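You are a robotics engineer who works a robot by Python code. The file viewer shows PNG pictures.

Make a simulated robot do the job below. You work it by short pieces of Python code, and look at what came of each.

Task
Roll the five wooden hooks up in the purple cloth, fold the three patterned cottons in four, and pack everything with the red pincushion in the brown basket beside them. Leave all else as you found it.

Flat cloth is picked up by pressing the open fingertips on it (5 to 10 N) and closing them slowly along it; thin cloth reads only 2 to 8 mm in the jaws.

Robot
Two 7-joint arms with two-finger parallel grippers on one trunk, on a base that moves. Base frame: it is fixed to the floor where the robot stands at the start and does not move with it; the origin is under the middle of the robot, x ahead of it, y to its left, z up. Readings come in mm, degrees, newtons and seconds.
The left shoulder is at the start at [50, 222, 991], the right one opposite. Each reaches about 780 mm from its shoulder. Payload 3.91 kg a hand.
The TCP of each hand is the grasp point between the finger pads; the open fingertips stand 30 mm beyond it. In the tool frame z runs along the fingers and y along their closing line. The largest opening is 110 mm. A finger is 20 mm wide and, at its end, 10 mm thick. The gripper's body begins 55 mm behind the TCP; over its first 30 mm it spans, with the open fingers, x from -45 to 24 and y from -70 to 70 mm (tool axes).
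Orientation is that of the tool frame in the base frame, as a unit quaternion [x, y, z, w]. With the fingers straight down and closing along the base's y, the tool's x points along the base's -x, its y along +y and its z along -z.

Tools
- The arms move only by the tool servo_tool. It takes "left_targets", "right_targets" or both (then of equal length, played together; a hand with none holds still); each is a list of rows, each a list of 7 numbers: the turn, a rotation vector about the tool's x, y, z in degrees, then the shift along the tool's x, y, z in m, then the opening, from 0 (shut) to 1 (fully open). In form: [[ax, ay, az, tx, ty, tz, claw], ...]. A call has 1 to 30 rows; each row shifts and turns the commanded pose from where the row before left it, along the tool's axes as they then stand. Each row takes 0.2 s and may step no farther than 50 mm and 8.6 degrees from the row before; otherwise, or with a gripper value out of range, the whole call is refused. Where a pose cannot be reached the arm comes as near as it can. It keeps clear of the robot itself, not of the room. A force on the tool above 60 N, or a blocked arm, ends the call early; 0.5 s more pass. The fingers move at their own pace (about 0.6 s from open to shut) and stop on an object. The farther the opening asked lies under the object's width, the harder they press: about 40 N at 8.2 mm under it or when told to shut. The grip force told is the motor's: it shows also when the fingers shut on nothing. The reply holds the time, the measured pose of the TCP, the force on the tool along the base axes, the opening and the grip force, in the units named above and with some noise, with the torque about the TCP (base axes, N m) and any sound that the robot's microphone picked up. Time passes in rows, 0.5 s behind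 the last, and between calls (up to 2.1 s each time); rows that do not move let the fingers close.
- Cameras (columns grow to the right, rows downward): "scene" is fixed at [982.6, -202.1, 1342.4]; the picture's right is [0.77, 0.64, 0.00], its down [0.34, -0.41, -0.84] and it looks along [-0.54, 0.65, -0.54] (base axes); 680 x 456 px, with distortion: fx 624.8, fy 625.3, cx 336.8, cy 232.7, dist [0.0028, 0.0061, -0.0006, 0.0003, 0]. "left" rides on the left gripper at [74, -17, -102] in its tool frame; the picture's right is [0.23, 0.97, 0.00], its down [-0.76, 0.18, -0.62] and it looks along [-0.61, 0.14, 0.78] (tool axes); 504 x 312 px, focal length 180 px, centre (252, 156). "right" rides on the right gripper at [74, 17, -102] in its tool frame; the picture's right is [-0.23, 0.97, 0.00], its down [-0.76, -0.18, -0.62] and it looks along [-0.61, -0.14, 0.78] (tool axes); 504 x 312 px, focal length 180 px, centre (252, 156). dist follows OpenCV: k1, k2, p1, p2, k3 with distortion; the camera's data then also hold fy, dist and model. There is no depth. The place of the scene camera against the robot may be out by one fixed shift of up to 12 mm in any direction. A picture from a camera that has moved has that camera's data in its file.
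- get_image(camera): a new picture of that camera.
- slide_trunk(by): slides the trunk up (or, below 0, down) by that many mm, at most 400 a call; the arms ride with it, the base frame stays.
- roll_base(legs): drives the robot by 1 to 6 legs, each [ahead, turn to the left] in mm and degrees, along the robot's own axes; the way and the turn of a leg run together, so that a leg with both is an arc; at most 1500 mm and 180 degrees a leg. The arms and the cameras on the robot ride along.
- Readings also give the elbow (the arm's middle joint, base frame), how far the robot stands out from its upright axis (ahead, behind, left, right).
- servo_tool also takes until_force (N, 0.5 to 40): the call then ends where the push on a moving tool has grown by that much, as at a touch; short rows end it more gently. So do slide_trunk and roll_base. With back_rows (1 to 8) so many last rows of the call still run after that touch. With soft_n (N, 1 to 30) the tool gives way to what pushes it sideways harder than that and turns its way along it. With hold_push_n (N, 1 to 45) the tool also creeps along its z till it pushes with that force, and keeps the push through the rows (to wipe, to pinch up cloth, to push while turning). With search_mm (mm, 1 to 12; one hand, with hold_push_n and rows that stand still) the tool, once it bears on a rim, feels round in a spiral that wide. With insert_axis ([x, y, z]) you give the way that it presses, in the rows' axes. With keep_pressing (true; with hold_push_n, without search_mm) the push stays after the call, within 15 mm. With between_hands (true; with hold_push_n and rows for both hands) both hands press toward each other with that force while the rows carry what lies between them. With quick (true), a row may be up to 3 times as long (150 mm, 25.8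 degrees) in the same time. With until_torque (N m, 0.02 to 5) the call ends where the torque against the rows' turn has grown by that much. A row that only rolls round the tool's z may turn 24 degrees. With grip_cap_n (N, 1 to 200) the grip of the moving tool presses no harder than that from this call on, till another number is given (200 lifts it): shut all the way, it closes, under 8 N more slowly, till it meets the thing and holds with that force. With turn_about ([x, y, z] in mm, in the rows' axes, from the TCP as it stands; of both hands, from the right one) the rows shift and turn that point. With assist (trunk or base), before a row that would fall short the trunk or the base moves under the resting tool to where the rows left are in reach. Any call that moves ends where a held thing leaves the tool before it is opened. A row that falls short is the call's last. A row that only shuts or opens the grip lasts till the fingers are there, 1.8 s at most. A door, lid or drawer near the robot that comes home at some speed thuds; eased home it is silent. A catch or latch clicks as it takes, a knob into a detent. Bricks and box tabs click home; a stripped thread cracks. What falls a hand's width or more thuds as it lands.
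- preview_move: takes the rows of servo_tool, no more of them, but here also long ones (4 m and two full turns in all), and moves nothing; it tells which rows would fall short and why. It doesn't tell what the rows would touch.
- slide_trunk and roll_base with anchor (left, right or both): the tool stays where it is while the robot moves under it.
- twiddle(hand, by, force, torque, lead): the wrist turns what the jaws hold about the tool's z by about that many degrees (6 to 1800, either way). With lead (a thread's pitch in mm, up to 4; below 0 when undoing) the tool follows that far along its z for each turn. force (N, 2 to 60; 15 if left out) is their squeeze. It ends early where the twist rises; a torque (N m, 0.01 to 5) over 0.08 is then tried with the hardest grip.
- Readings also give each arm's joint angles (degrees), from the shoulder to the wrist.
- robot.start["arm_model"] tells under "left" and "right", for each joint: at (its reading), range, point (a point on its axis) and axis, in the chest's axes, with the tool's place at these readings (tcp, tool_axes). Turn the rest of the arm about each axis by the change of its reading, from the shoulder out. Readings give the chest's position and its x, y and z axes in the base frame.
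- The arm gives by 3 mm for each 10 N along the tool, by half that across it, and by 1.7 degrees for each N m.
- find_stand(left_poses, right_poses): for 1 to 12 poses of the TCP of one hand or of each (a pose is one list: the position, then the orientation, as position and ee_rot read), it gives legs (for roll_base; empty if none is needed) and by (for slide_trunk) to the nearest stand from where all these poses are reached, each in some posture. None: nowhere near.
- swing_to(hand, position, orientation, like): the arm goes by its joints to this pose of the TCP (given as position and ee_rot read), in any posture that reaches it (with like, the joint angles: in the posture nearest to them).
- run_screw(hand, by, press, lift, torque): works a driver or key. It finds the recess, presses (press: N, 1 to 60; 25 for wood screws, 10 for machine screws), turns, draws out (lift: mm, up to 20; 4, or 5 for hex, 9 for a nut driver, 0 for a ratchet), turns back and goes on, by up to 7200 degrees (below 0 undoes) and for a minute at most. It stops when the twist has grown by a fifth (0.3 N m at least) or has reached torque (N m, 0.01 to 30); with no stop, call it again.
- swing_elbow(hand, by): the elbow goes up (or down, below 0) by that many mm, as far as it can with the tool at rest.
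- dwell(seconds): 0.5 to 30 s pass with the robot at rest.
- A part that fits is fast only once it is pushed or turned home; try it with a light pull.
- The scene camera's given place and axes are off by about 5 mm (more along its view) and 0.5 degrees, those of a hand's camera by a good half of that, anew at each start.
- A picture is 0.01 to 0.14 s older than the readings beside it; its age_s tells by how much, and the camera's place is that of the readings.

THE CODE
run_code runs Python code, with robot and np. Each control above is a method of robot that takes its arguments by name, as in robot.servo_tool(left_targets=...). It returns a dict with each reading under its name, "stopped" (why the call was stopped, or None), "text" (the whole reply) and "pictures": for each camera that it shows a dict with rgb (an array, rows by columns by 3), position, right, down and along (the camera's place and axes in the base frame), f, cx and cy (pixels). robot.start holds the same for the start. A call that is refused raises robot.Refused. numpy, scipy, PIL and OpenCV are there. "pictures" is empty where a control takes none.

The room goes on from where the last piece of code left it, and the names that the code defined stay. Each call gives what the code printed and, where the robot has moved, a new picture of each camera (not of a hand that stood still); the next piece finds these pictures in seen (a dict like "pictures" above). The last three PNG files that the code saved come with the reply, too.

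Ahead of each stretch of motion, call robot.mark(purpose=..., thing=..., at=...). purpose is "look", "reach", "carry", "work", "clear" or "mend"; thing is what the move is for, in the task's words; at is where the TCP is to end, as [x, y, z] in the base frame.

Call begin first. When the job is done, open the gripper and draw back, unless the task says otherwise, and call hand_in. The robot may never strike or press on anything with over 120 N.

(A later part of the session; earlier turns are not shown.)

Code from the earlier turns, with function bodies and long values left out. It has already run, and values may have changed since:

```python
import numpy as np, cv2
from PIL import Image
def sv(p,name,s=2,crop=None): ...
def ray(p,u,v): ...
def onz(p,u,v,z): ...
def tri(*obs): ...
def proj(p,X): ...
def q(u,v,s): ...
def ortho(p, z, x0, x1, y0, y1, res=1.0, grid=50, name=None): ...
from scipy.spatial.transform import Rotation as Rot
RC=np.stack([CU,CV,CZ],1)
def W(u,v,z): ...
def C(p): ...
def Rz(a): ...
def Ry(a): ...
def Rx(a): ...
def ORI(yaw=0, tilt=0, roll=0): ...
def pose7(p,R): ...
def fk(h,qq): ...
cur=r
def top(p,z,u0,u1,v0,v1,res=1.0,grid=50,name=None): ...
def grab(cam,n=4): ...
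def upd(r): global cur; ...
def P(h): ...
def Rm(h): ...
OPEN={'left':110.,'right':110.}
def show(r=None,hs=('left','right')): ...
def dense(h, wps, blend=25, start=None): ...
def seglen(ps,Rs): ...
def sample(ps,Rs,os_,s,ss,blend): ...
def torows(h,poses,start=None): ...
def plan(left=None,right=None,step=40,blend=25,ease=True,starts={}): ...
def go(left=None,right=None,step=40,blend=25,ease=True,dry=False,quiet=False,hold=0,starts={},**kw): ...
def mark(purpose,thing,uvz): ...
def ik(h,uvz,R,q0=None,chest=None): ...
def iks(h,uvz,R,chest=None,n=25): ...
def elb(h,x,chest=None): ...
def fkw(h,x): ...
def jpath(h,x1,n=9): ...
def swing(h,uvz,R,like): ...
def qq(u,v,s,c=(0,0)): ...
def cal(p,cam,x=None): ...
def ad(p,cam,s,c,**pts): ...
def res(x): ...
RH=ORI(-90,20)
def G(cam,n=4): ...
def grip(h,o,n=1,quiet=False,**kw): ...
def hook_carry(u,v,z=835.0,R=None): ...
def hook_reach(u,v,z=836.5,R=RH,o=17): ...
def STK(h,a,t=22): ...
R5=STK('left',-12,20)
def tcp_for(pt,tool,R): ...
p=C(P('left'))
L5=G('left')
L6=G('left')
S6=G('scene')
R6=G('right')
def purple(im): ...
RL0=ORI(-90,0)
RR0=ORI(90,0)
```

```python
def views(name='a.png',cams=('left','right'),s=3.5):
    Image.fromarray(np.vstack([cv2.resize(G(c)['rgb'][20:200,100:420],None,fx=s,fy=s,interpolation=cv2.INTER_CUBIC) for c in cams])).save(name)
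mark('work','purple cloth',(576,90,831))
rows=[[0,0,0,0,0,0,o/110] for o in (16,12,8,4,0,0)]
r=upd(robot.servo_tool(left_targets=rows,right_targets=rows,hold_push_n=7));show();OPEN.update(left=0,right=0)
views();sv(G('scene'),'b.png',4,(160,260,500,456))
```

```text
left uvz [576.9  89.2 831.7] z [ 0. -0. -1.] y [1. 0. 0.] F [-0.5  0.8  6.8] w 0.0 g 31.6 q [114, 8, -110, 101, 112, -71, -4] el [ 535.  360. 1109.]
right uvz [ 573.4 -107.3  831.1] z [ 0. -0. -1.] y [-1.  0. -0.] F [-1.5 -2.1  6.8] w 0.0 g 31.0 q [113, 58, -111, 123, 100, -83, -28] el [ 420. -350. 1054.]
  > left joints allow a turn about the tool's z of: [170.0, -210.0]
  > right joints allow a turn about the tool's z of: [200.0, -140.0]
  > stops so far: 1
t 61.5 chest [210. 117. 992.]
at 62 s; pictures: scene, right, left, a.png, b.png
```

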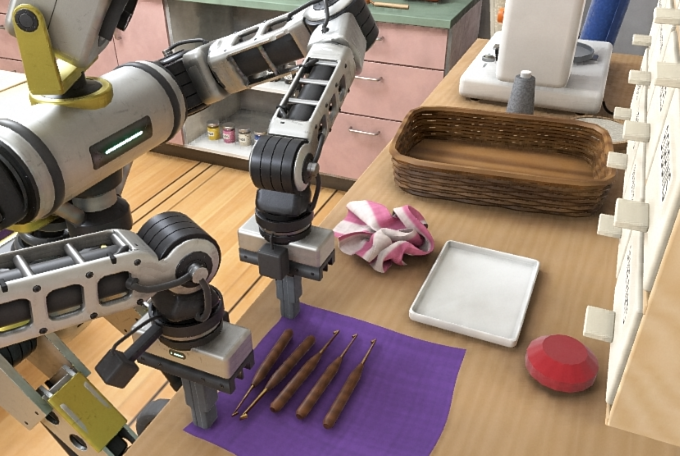

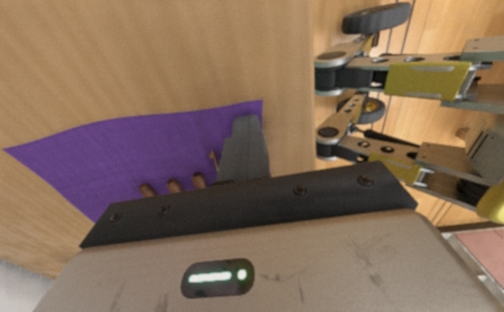

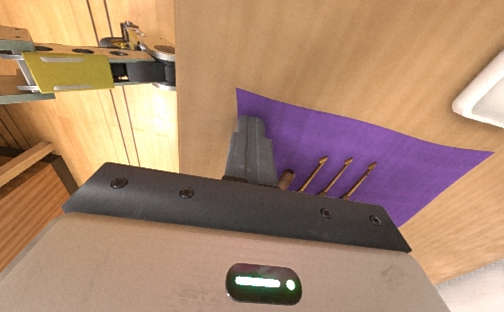

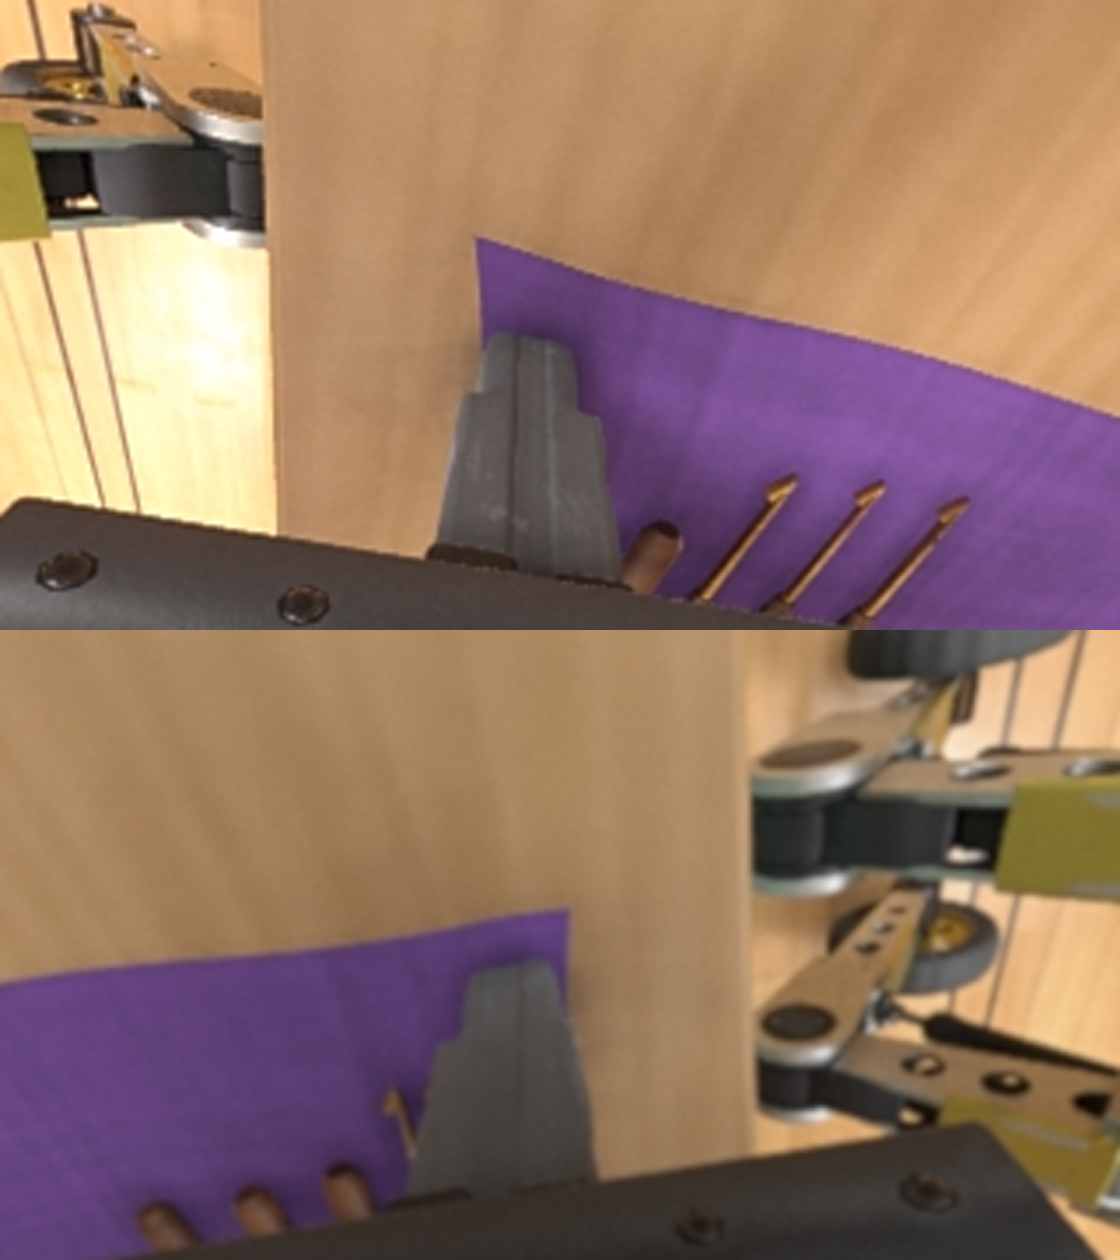

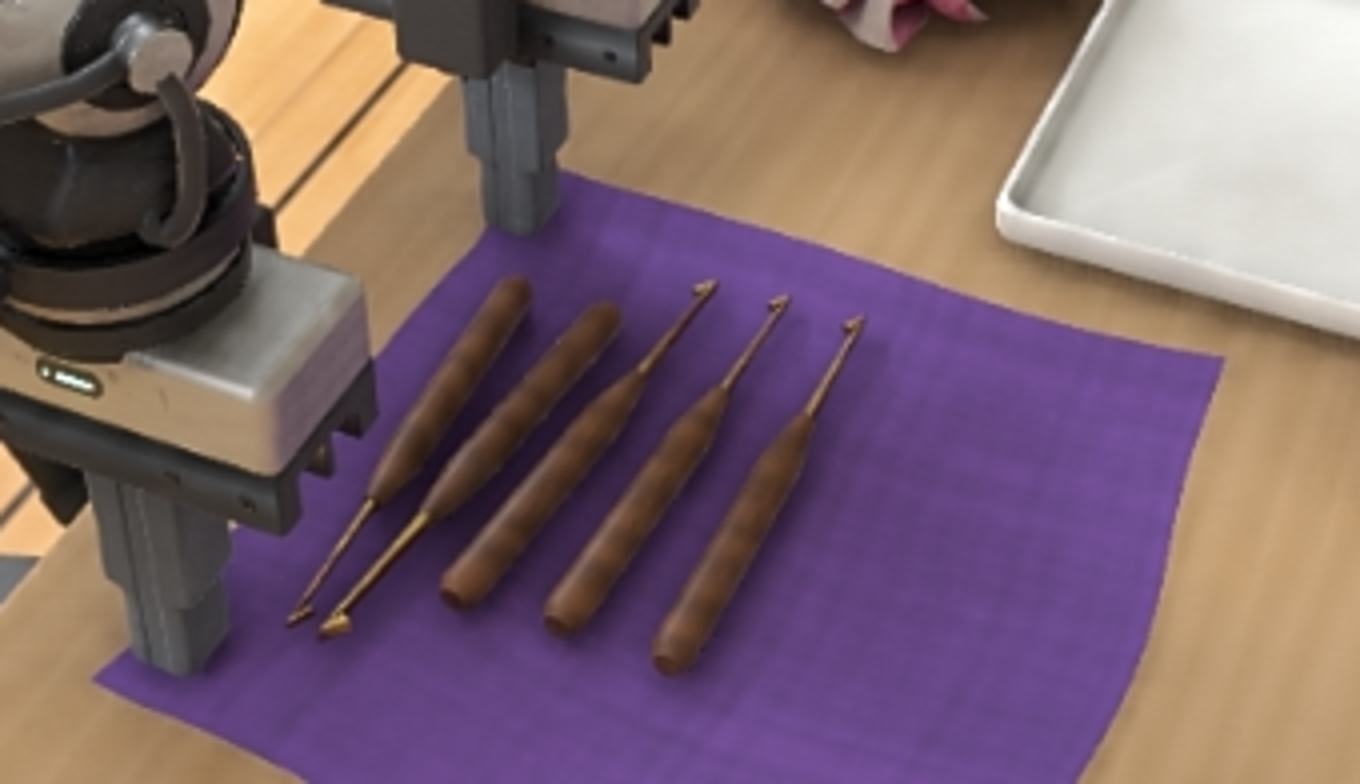

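```python
mark('work','purple cloth',(580,90,850))
go(left=[((579,90,849),RL0)],right=[((576,-108,849),RR0)],step=8)
views();sv(G('scene'),'b.png',4,(160,260,500,456))
```

```text
left uvz [578.7  90.4 845.8] z [-0.01 -0.   -1.  ] y [ 1.    0.   -0.01] F [ 0.1  0.3 -0.4] w 0.0 g 31.0 q [115, 9, -108, 100, 114, -73, -6] el [ 533.  365. 1113.]
right uvz [ 576.3 -108.8  846.6] z [-0.  0. -1.] y [-1.  0.  0.] F [-1.3 -1.4 -1.2] w 0.0 g 30.8 q [115, 58, -109, 122, 102, -85, -30] el [ 418. -350. 1058.]
  > left joints allow a turn about the tool's z of: [170.0, -210.0]
  > right joints allow a turn about the tool's z of: [200.0, -140.0]
  > stops so far: 1
t 62.6 chest [211. 117. 992.]
at 63 s; pictures: scene, right, left, a.png, b.png
```

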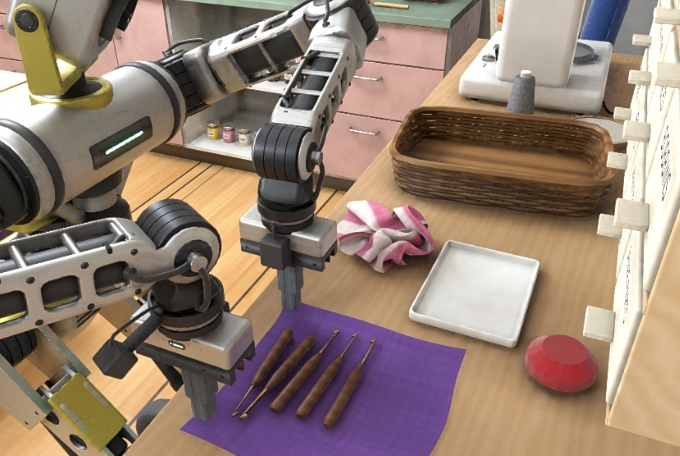

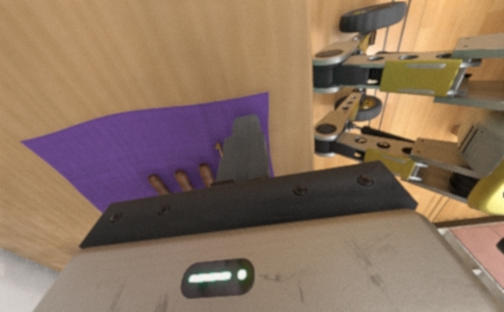

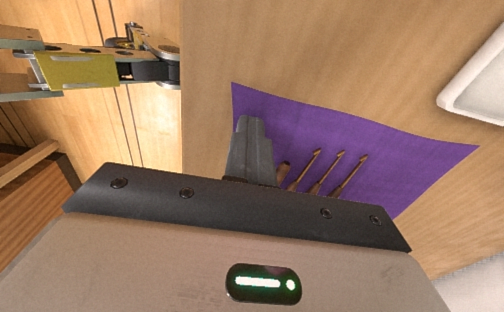

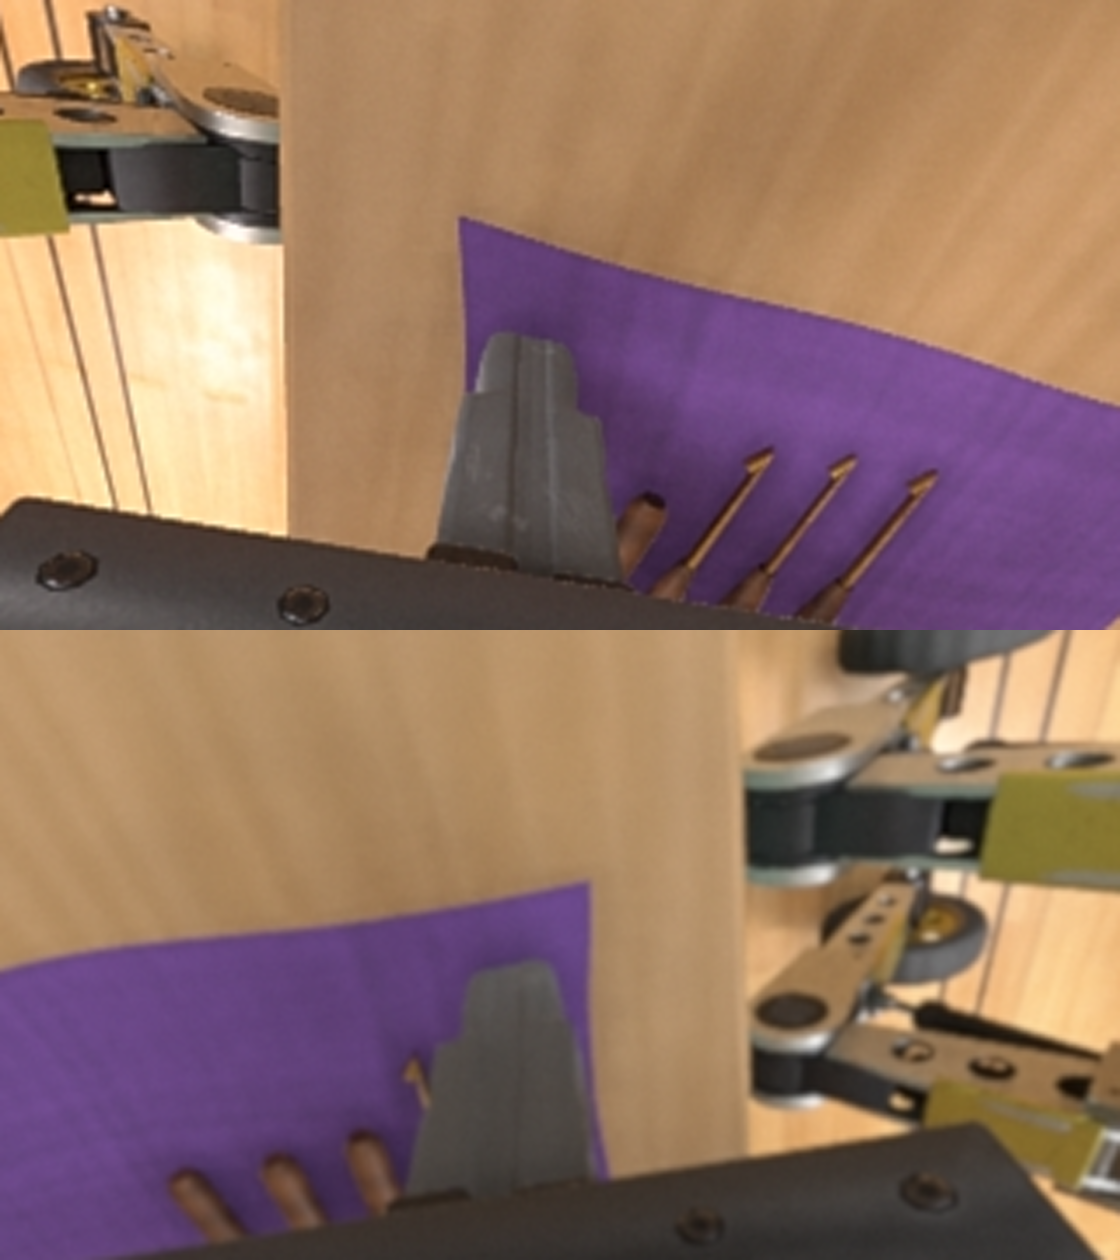

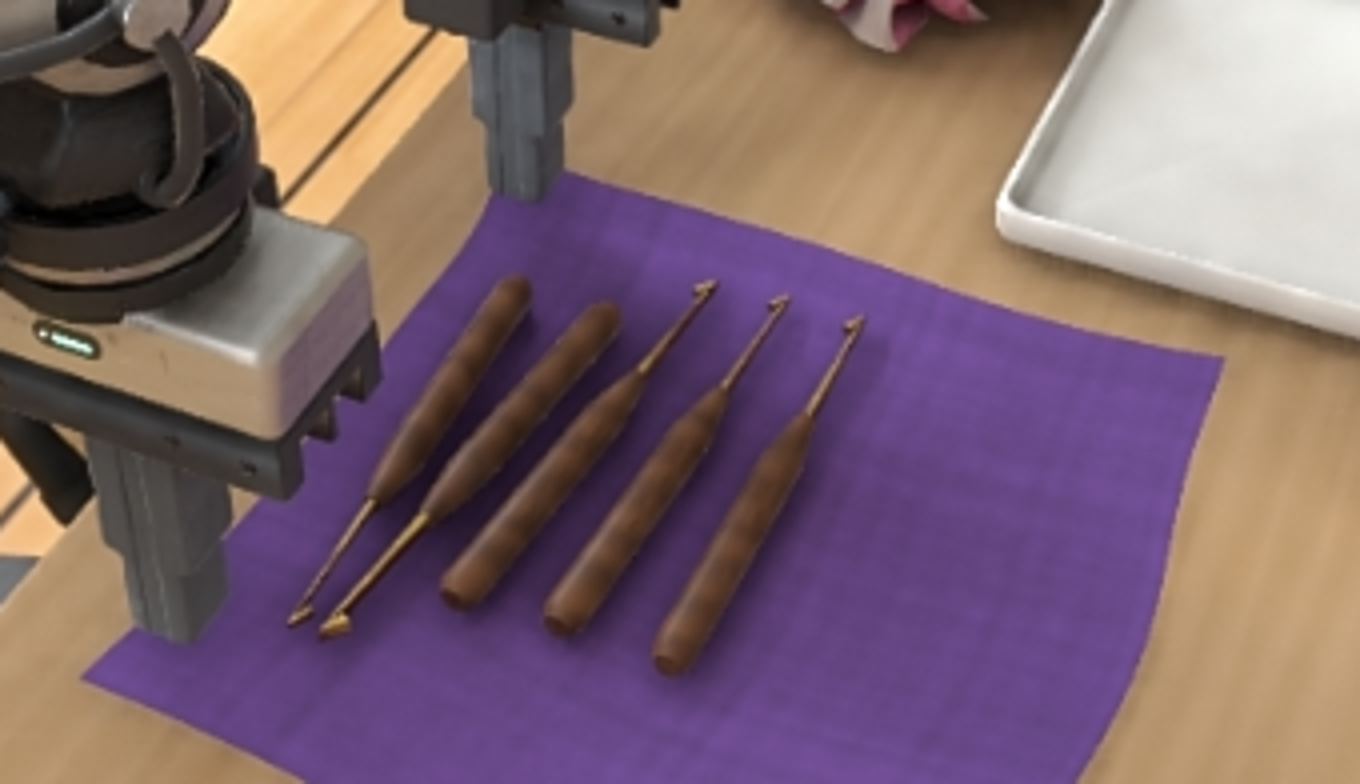

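```python
Ra=STK('left',-12,10);Rb=STK('left',0,10)
t0=tcp_for((584,-4,804.5),(10,-55,30),Ra);t1=tcp_for((598,-4,804.5),(10,-55,30),Ra);t2=tcp_for((598.5,-4,803),(10,-55,30),Rb)
print(t0,t1,t2)
mark('reach','wooden hooks',t0)
go(left=[((600,55,880),Ra,110),(t0+[0,0,22],),(t0,)],right=[((585,-120,858),ORI(90,8),50)],blend=10)
mark('work','wooden hooks',t2)
go(left=[(t1,Ra),(t2,Rb)],step=14,blend=4)
rows=[[0,0,0,0,0,0,o/110] for o in (102,94,86,78,70,63,63)]
upd(robot.servo_tool(left_targets=rows));OPEN['left']=63;show()
views();sv(G('scene'),'b.png',4,(160,260,500,456))
```

```text
[631.29449183  -8.6386322  846.5322987 ] [645.29449183  -8.6386322  846.5322987 ] [653.5         -8.6386322  834.28071437]
left uvz [631.   -8.8 846. ] z [ 0.2  -0.17 -0.96] y [ 0.98 -0.01  0.21] F [ 1.  -1.9  1. ] w 110.0 g 0.0 q [113, -4, -108, 85, 104, -63, -5] el [ 536.  297. 1101.]
right uvz [ 584.7 -119.8  858.1] z [-0.    0.14 -0.99] y [-1. -0.  0.] F [-1.5 -0.6 -0.2] w 50.1 g 0.1 q [114, 64, -107, 119, 106, -83, -37] el [ 397. -364. 1047.]
  > left joints allow a turn about the tool's z of: [160.0, -190.0]
  > right joints allow a turn about the tool's z of: [210.0, -130.0]
  > stops so far: 1
t 64.3 chest [211. 117. 992.]
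left uvz [654.1  -8.4 833.8] z [-0.   -0.18 -0.98] y [ 1. -0. -0.] F [-0.3 -2.3  1.4] w 110.0 g 0.1 q [104, -5, -104, 70, 112, -71, -19] el [ 548.  291. 1061.]
  > left joints allow a turn about the tool's z of: [150.0, -210.0]
  > stops so far: 1
t 66.0 chest [211. 117. 992.]
left uvz [653.9  -8.5 834.3] z [-0.   -0.18 -0.98] y [ 1. -0. -0.] F [-0.1 -2.5  1.4] w 63.0 g 0.1 q [104, -5, -104, 70, 112, -71, -19] el [ 548.  291. 1061.]
right uvz [ 584.7 -119.6  857.9] z [-0.    0.14 -0.99] y [-1. -0.  0.] F [-1.4 -0.4 -0.2] w 50.1 g 0.1 q [114, 64, -107, 119, 106, -83, -37] el [ 397. -364. 1047.]
  > left joints allow a turn about the tool's z of: [150.0, -210.0]
  > stops so far: 1
t 67.8 chest [211. 117. 992.]
at 68 s; pictures: scene, right, left, a.png, b.png
```

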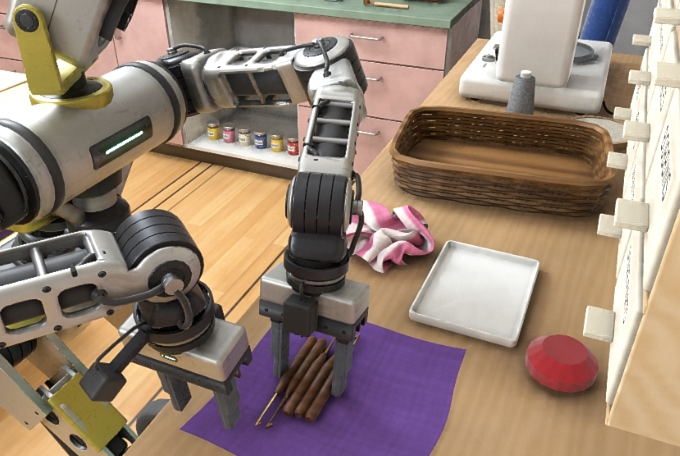

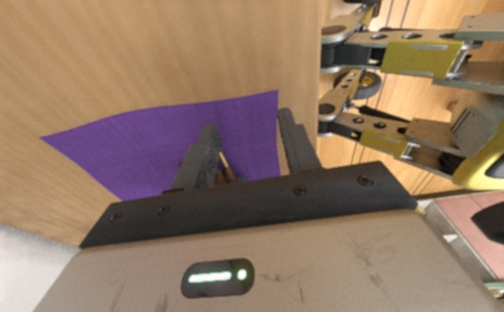

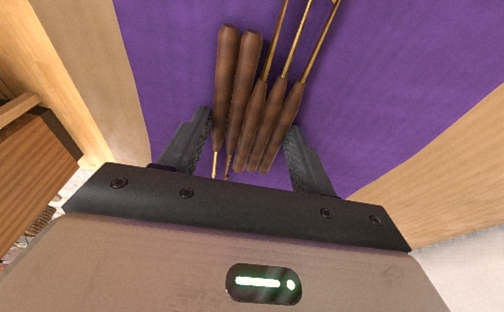

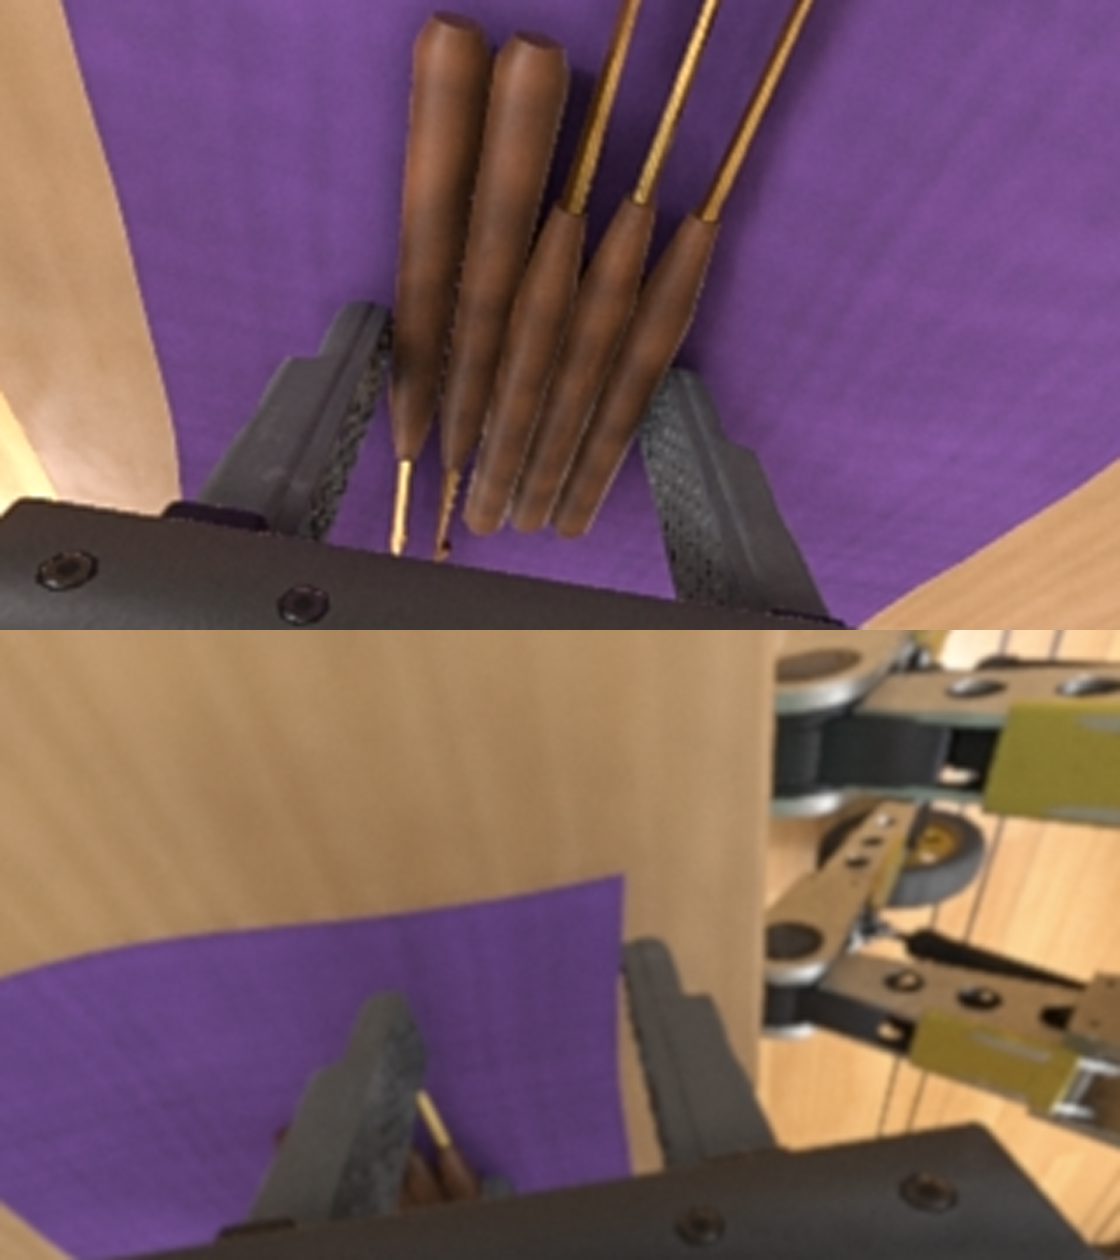

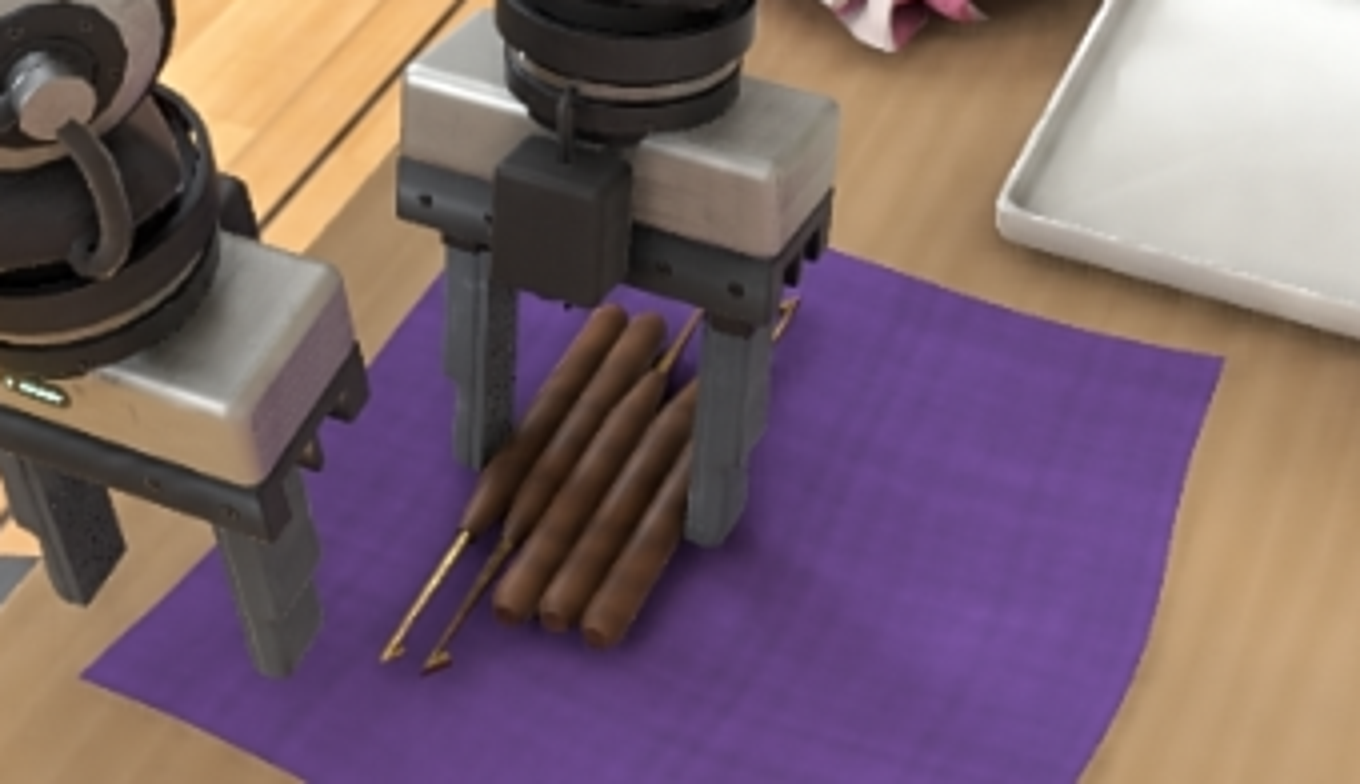

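```python
def P(h,raw=False):
    p=np.array(cur[h+'_position'],float)
    if raw: return p
    z=Rot.from_quat(cur[h+'_ee_rot']).as_matrix()[:,2];f=-np.dot(cur[h+'_contact_force'],z)
    return p+z*0.33*f if f>3.5 else p
def pinch(hs,o,force=7,rate=5,settle=5):
    r=upd(robot.servo_tool(**{h+'_targets':[[0,0,0,0,0,0,o/110]]*settle for h in hs},hold_push_n=force))
    print('pressed',[(C(cur[h+'_position']).round(1),C(cur[h+'_contact_force']).round(1)) for h in hs])
    seq=list(np.arange(o-rate,0,-rate))+[0,0]
    r=upd(robot.servo_tool(**{h+'_targets':[[0,0,0,0,0,0,float(x)/110] for x in seq] for h in hs},hold_push_n=force))
    for h in hs: OPEN[h]=0
    show(r,hs);return r
mark('mend','purple cloth',(592,90,831))
go(left=[((654,-4,865),Rb,67),((600,80,865),RL0,48),((592,90,845),),((592,90,833),)],right=[((586,-116,856),),((588,-108,850),RR0,48),((588,-108,845),),((588,-108,833),)],blend=10)
pinch(('left','right'),48)
views();sv(G('scene'),'b.png',4,(160,260,500,456))
```

```text
left uvz [591.4  90.2 832.9] z [ 0.  0. -1.] y [1. 0. 0.] F [-0.6 -1.2 -0.9] w 47.0 g 0.1 q [113, 8, -109, 98, 111, -73, -7] el [ 538.  363. 1101.]
right uvz [ 588.  -108.   833.5] z [-0.  0. -1.] y [-1. -0.  0.] F [-2.1 -0.4  1.7] w 50.1 g 0.1 q [112, 57, -110, 120, 100, -84, -30] el [ 427. -346. 1052.]
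  > left joints allow a turn about the tool's z of: [170.0, -210.0]
  > right joints allow a turn about the tool's z of: [200.0, -140.0]
  > stops so far: 1
t 69.5 chest [211. 117. 992.]
pressed [(array([591.4,  90.1, 831.7]), array([-0.6, -0.6,  7.8])), (array([ 587.6, -107.9,  831.1]), array([-2.3,  0.2,  7.6]))]
left uvz [592.   89.6 831.7] z [ 0.01 -0.   -1.  ] y [1.   0.01 0.01] F [-0.3 -2.1  7. ] w 2.0 g 39.9 q [112, 8, -109, 98, 110, -73, -7] el [ 539.  362. 1099.]
right uvz [ 587.8 -108.1  831.2] z [ 0.01  0.   -1.  ] y [-1.   -0.   -0.01] F [-2.1  0.   7.4] w 3.4 g 5.9 q [111, 57, -109, 120, 99, -83, -30] el [ 426. -347. 1050.]
  > left joints allow a turn about the tool's z of: [170.0, -210.0]
  > right joints allow a turn about the tool's z of: [200.0, -140.0]
  > stops so far: 1
t 79.5 chest [210. 117. 992.]
at 80 s; pictures: scene, right, left, a.png, b.png
```

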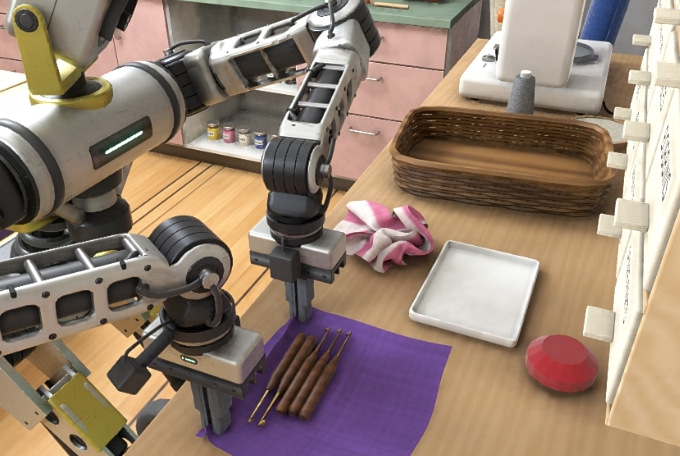

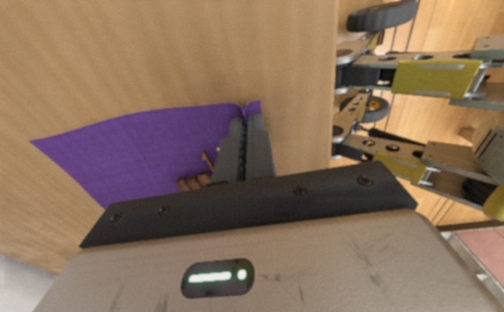

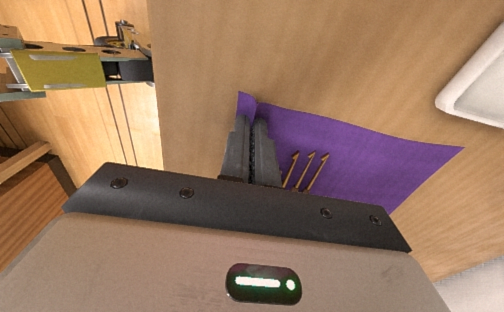

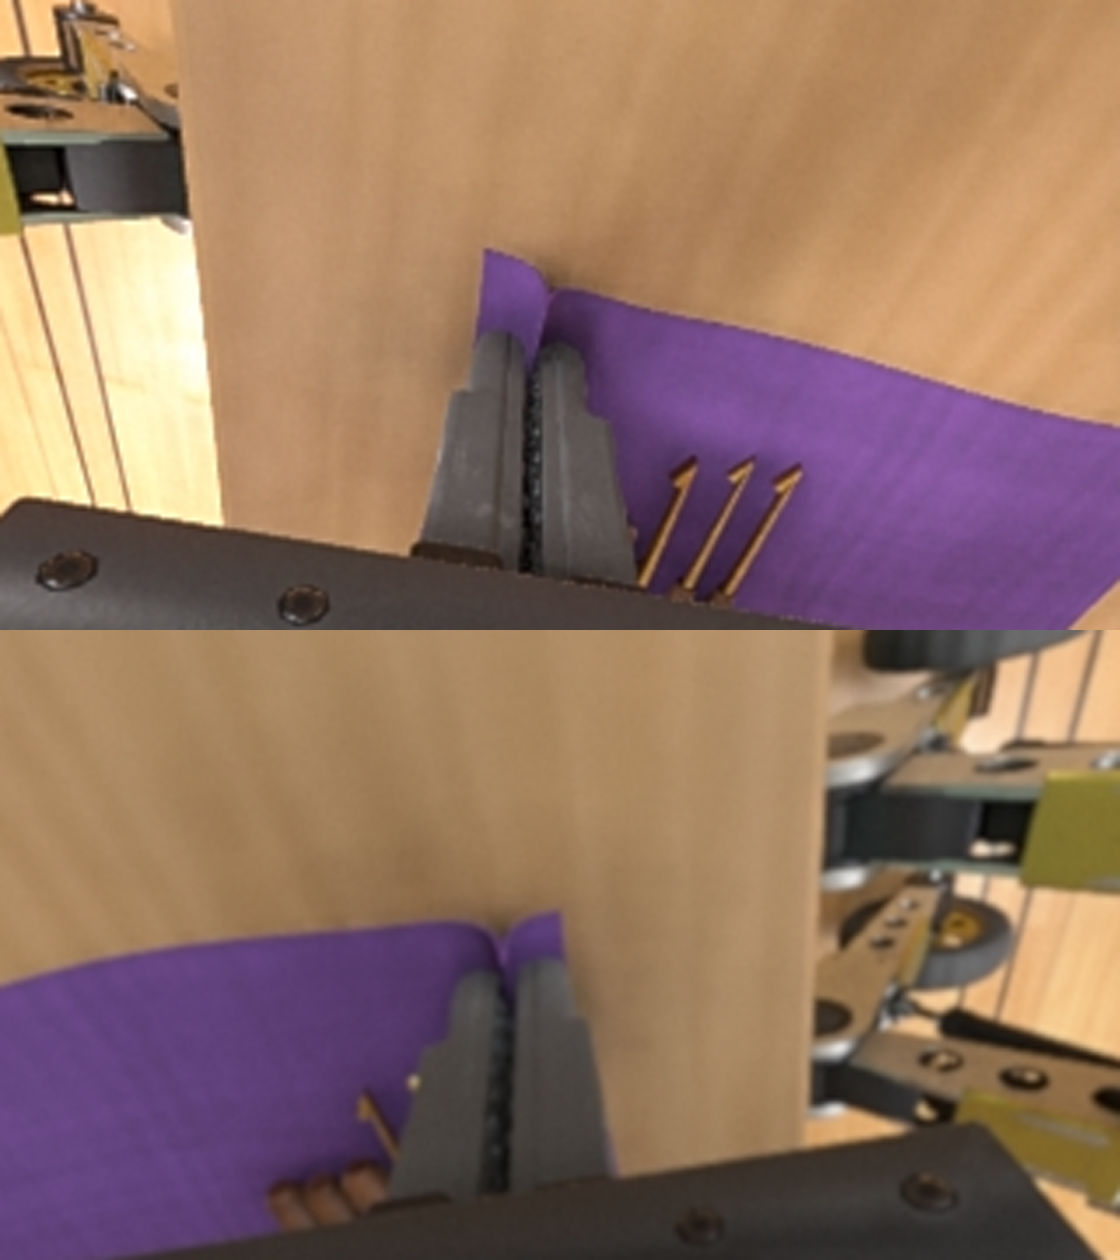

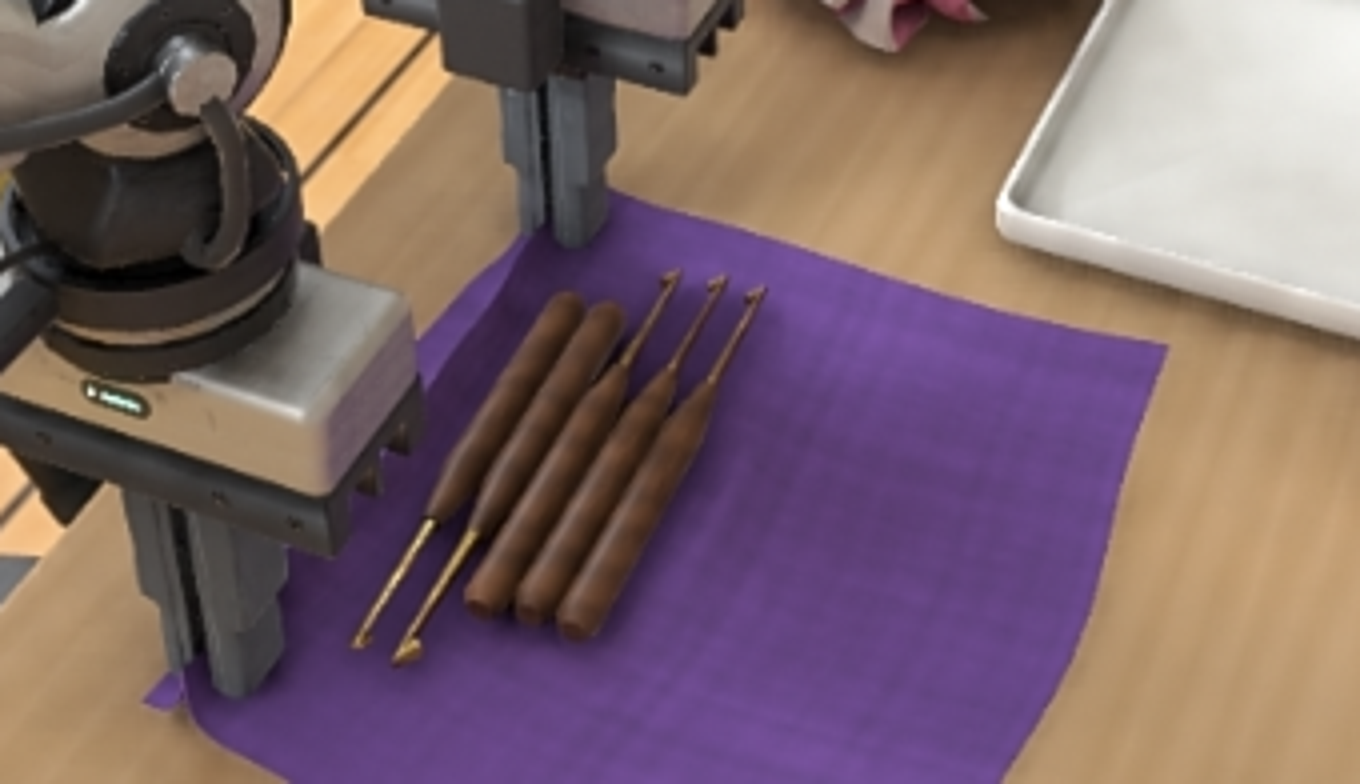

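```python
def tipw(h,u,v,hh,a=0,t=0,o=None):
    R=STK(h,a,t);return (tcp_for((u,v,801+hh),(0,0,30),R),R,o)
mark('work','purple cloth',tipw('left',640,90,38,20)[0])
go(left=[tipw('left',594,90,22,0),tipw('left',612,90.5,38,8),tipw('left',640,91,40,20)],right=[tipw('right',591,-108,22,0),tipw('right',610,-108.5,38,8),tipw('right',638,-109,40,20)],step=14,blend=12)
views();sv(G('scene'),'b.png',4,(160,260,500,456))
```

```text
left uvz [650.5  90.4 868.2] z [-0.35  0.01 -0.94] y [ 0.94 -0.   -0.35] F [-0.6 -2.7  0.7] w 2.0 g 39.5 q [105, 1, -104, 62, 127, -96, -32] el [ 550.  325. 1065.]
right uvz [ 648.1 -109.   868.9] z [-0.35 -0.   -0.94] y [-0.94  0.    0.35] F [-2.7 -0.4 -0.8] w 2.0 g 40.2 q [109, 41, -108, 86, 118, -101, -47] el [ 487. -286. 1063.]
  > left joints allow a turn about the tool's z of: [140.0, -220.0]
  > right joints allow a turn about the tool's z of: [230.0, -130.0]
  > stops so far: 1
t 82.2 chest [211. 117. 992.]
at 82 s; pictures: scene, right, left, a.png, b.png
```

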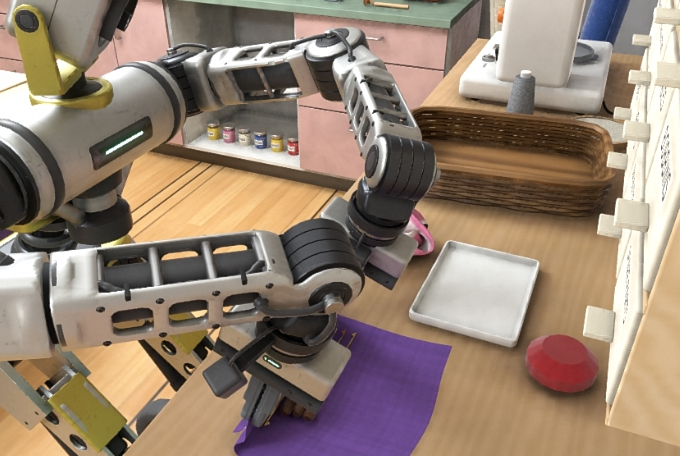

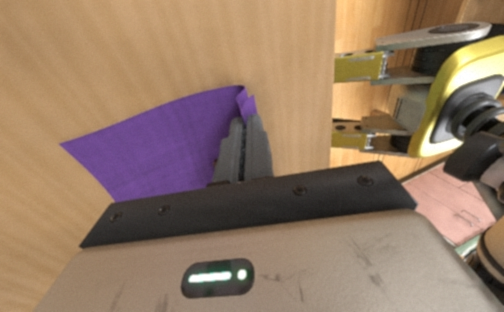

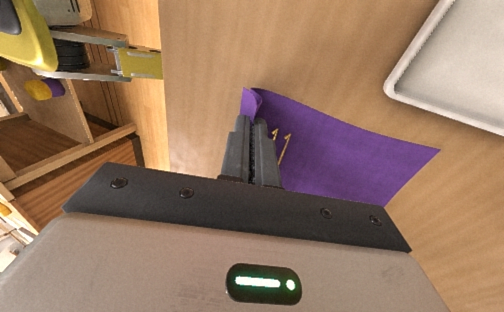

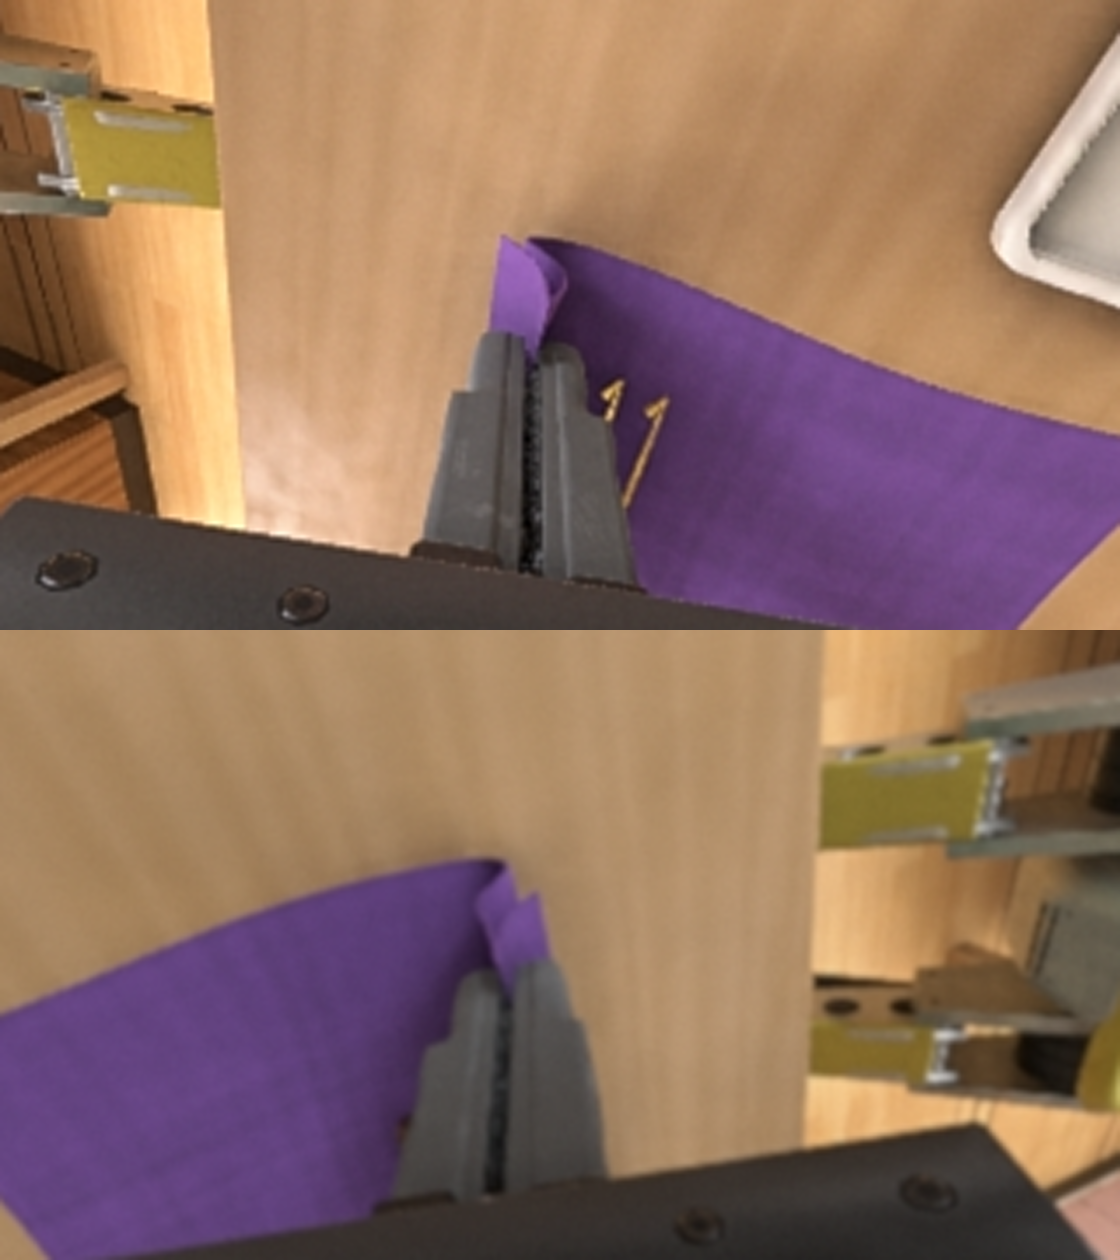

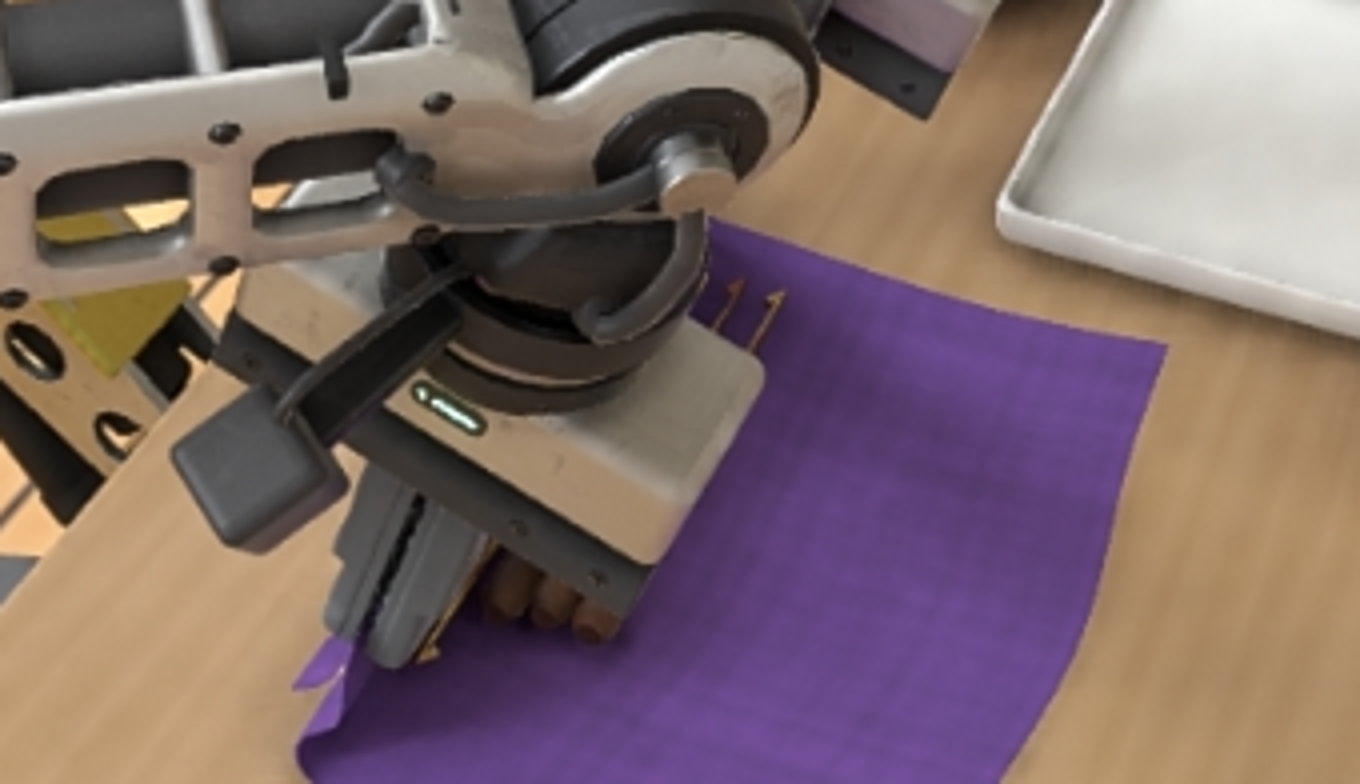

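```python
mark('work','purple cloth',tipw('left',684,93,22,28,8)[0])
go(left=[tipw('left',665,92,36,25,4),tipw('left',684,94,22,28,8)],right=[tipw('right',663,-110,36,25,4),tipw('right',682,-112,22,28,8)],step=12,blend=12)
views();sv(G('scene'),'b.png',4,(160,260,500,456))
```

```text
left uvz [696.9  96.7 849. ] z [-0.46 -0.15 -0.88] y [ 0.88 -0.   -0.47] F [-0.9 -8.1  2.2] w 2.0 g 40.1 q [97, -3, -102, 39, 129, -102, -44] el [ 556.  301. 1023.]
right uvz [ 696.2 -113.8  849.6] z [-0.47  0.15 -0.87] y [-0.88 -0.01  0.47] F [-2.4  6.9  0.5] w 2.0 g 39.9 q [100, 32, -106, 60, 123, -107, -60] el [ 518. -250. 1033.]
  > left joints allow a turn about the tool's z of: [130.0, -220.0]
  > right joints allow a turn about the tool's z of: [240.0, -110.0]
  > stops so far: 1
t 84.0 chest [211. 117. 992.]
at 84 s; pictures: scene, right, left, a.png, b.png
```

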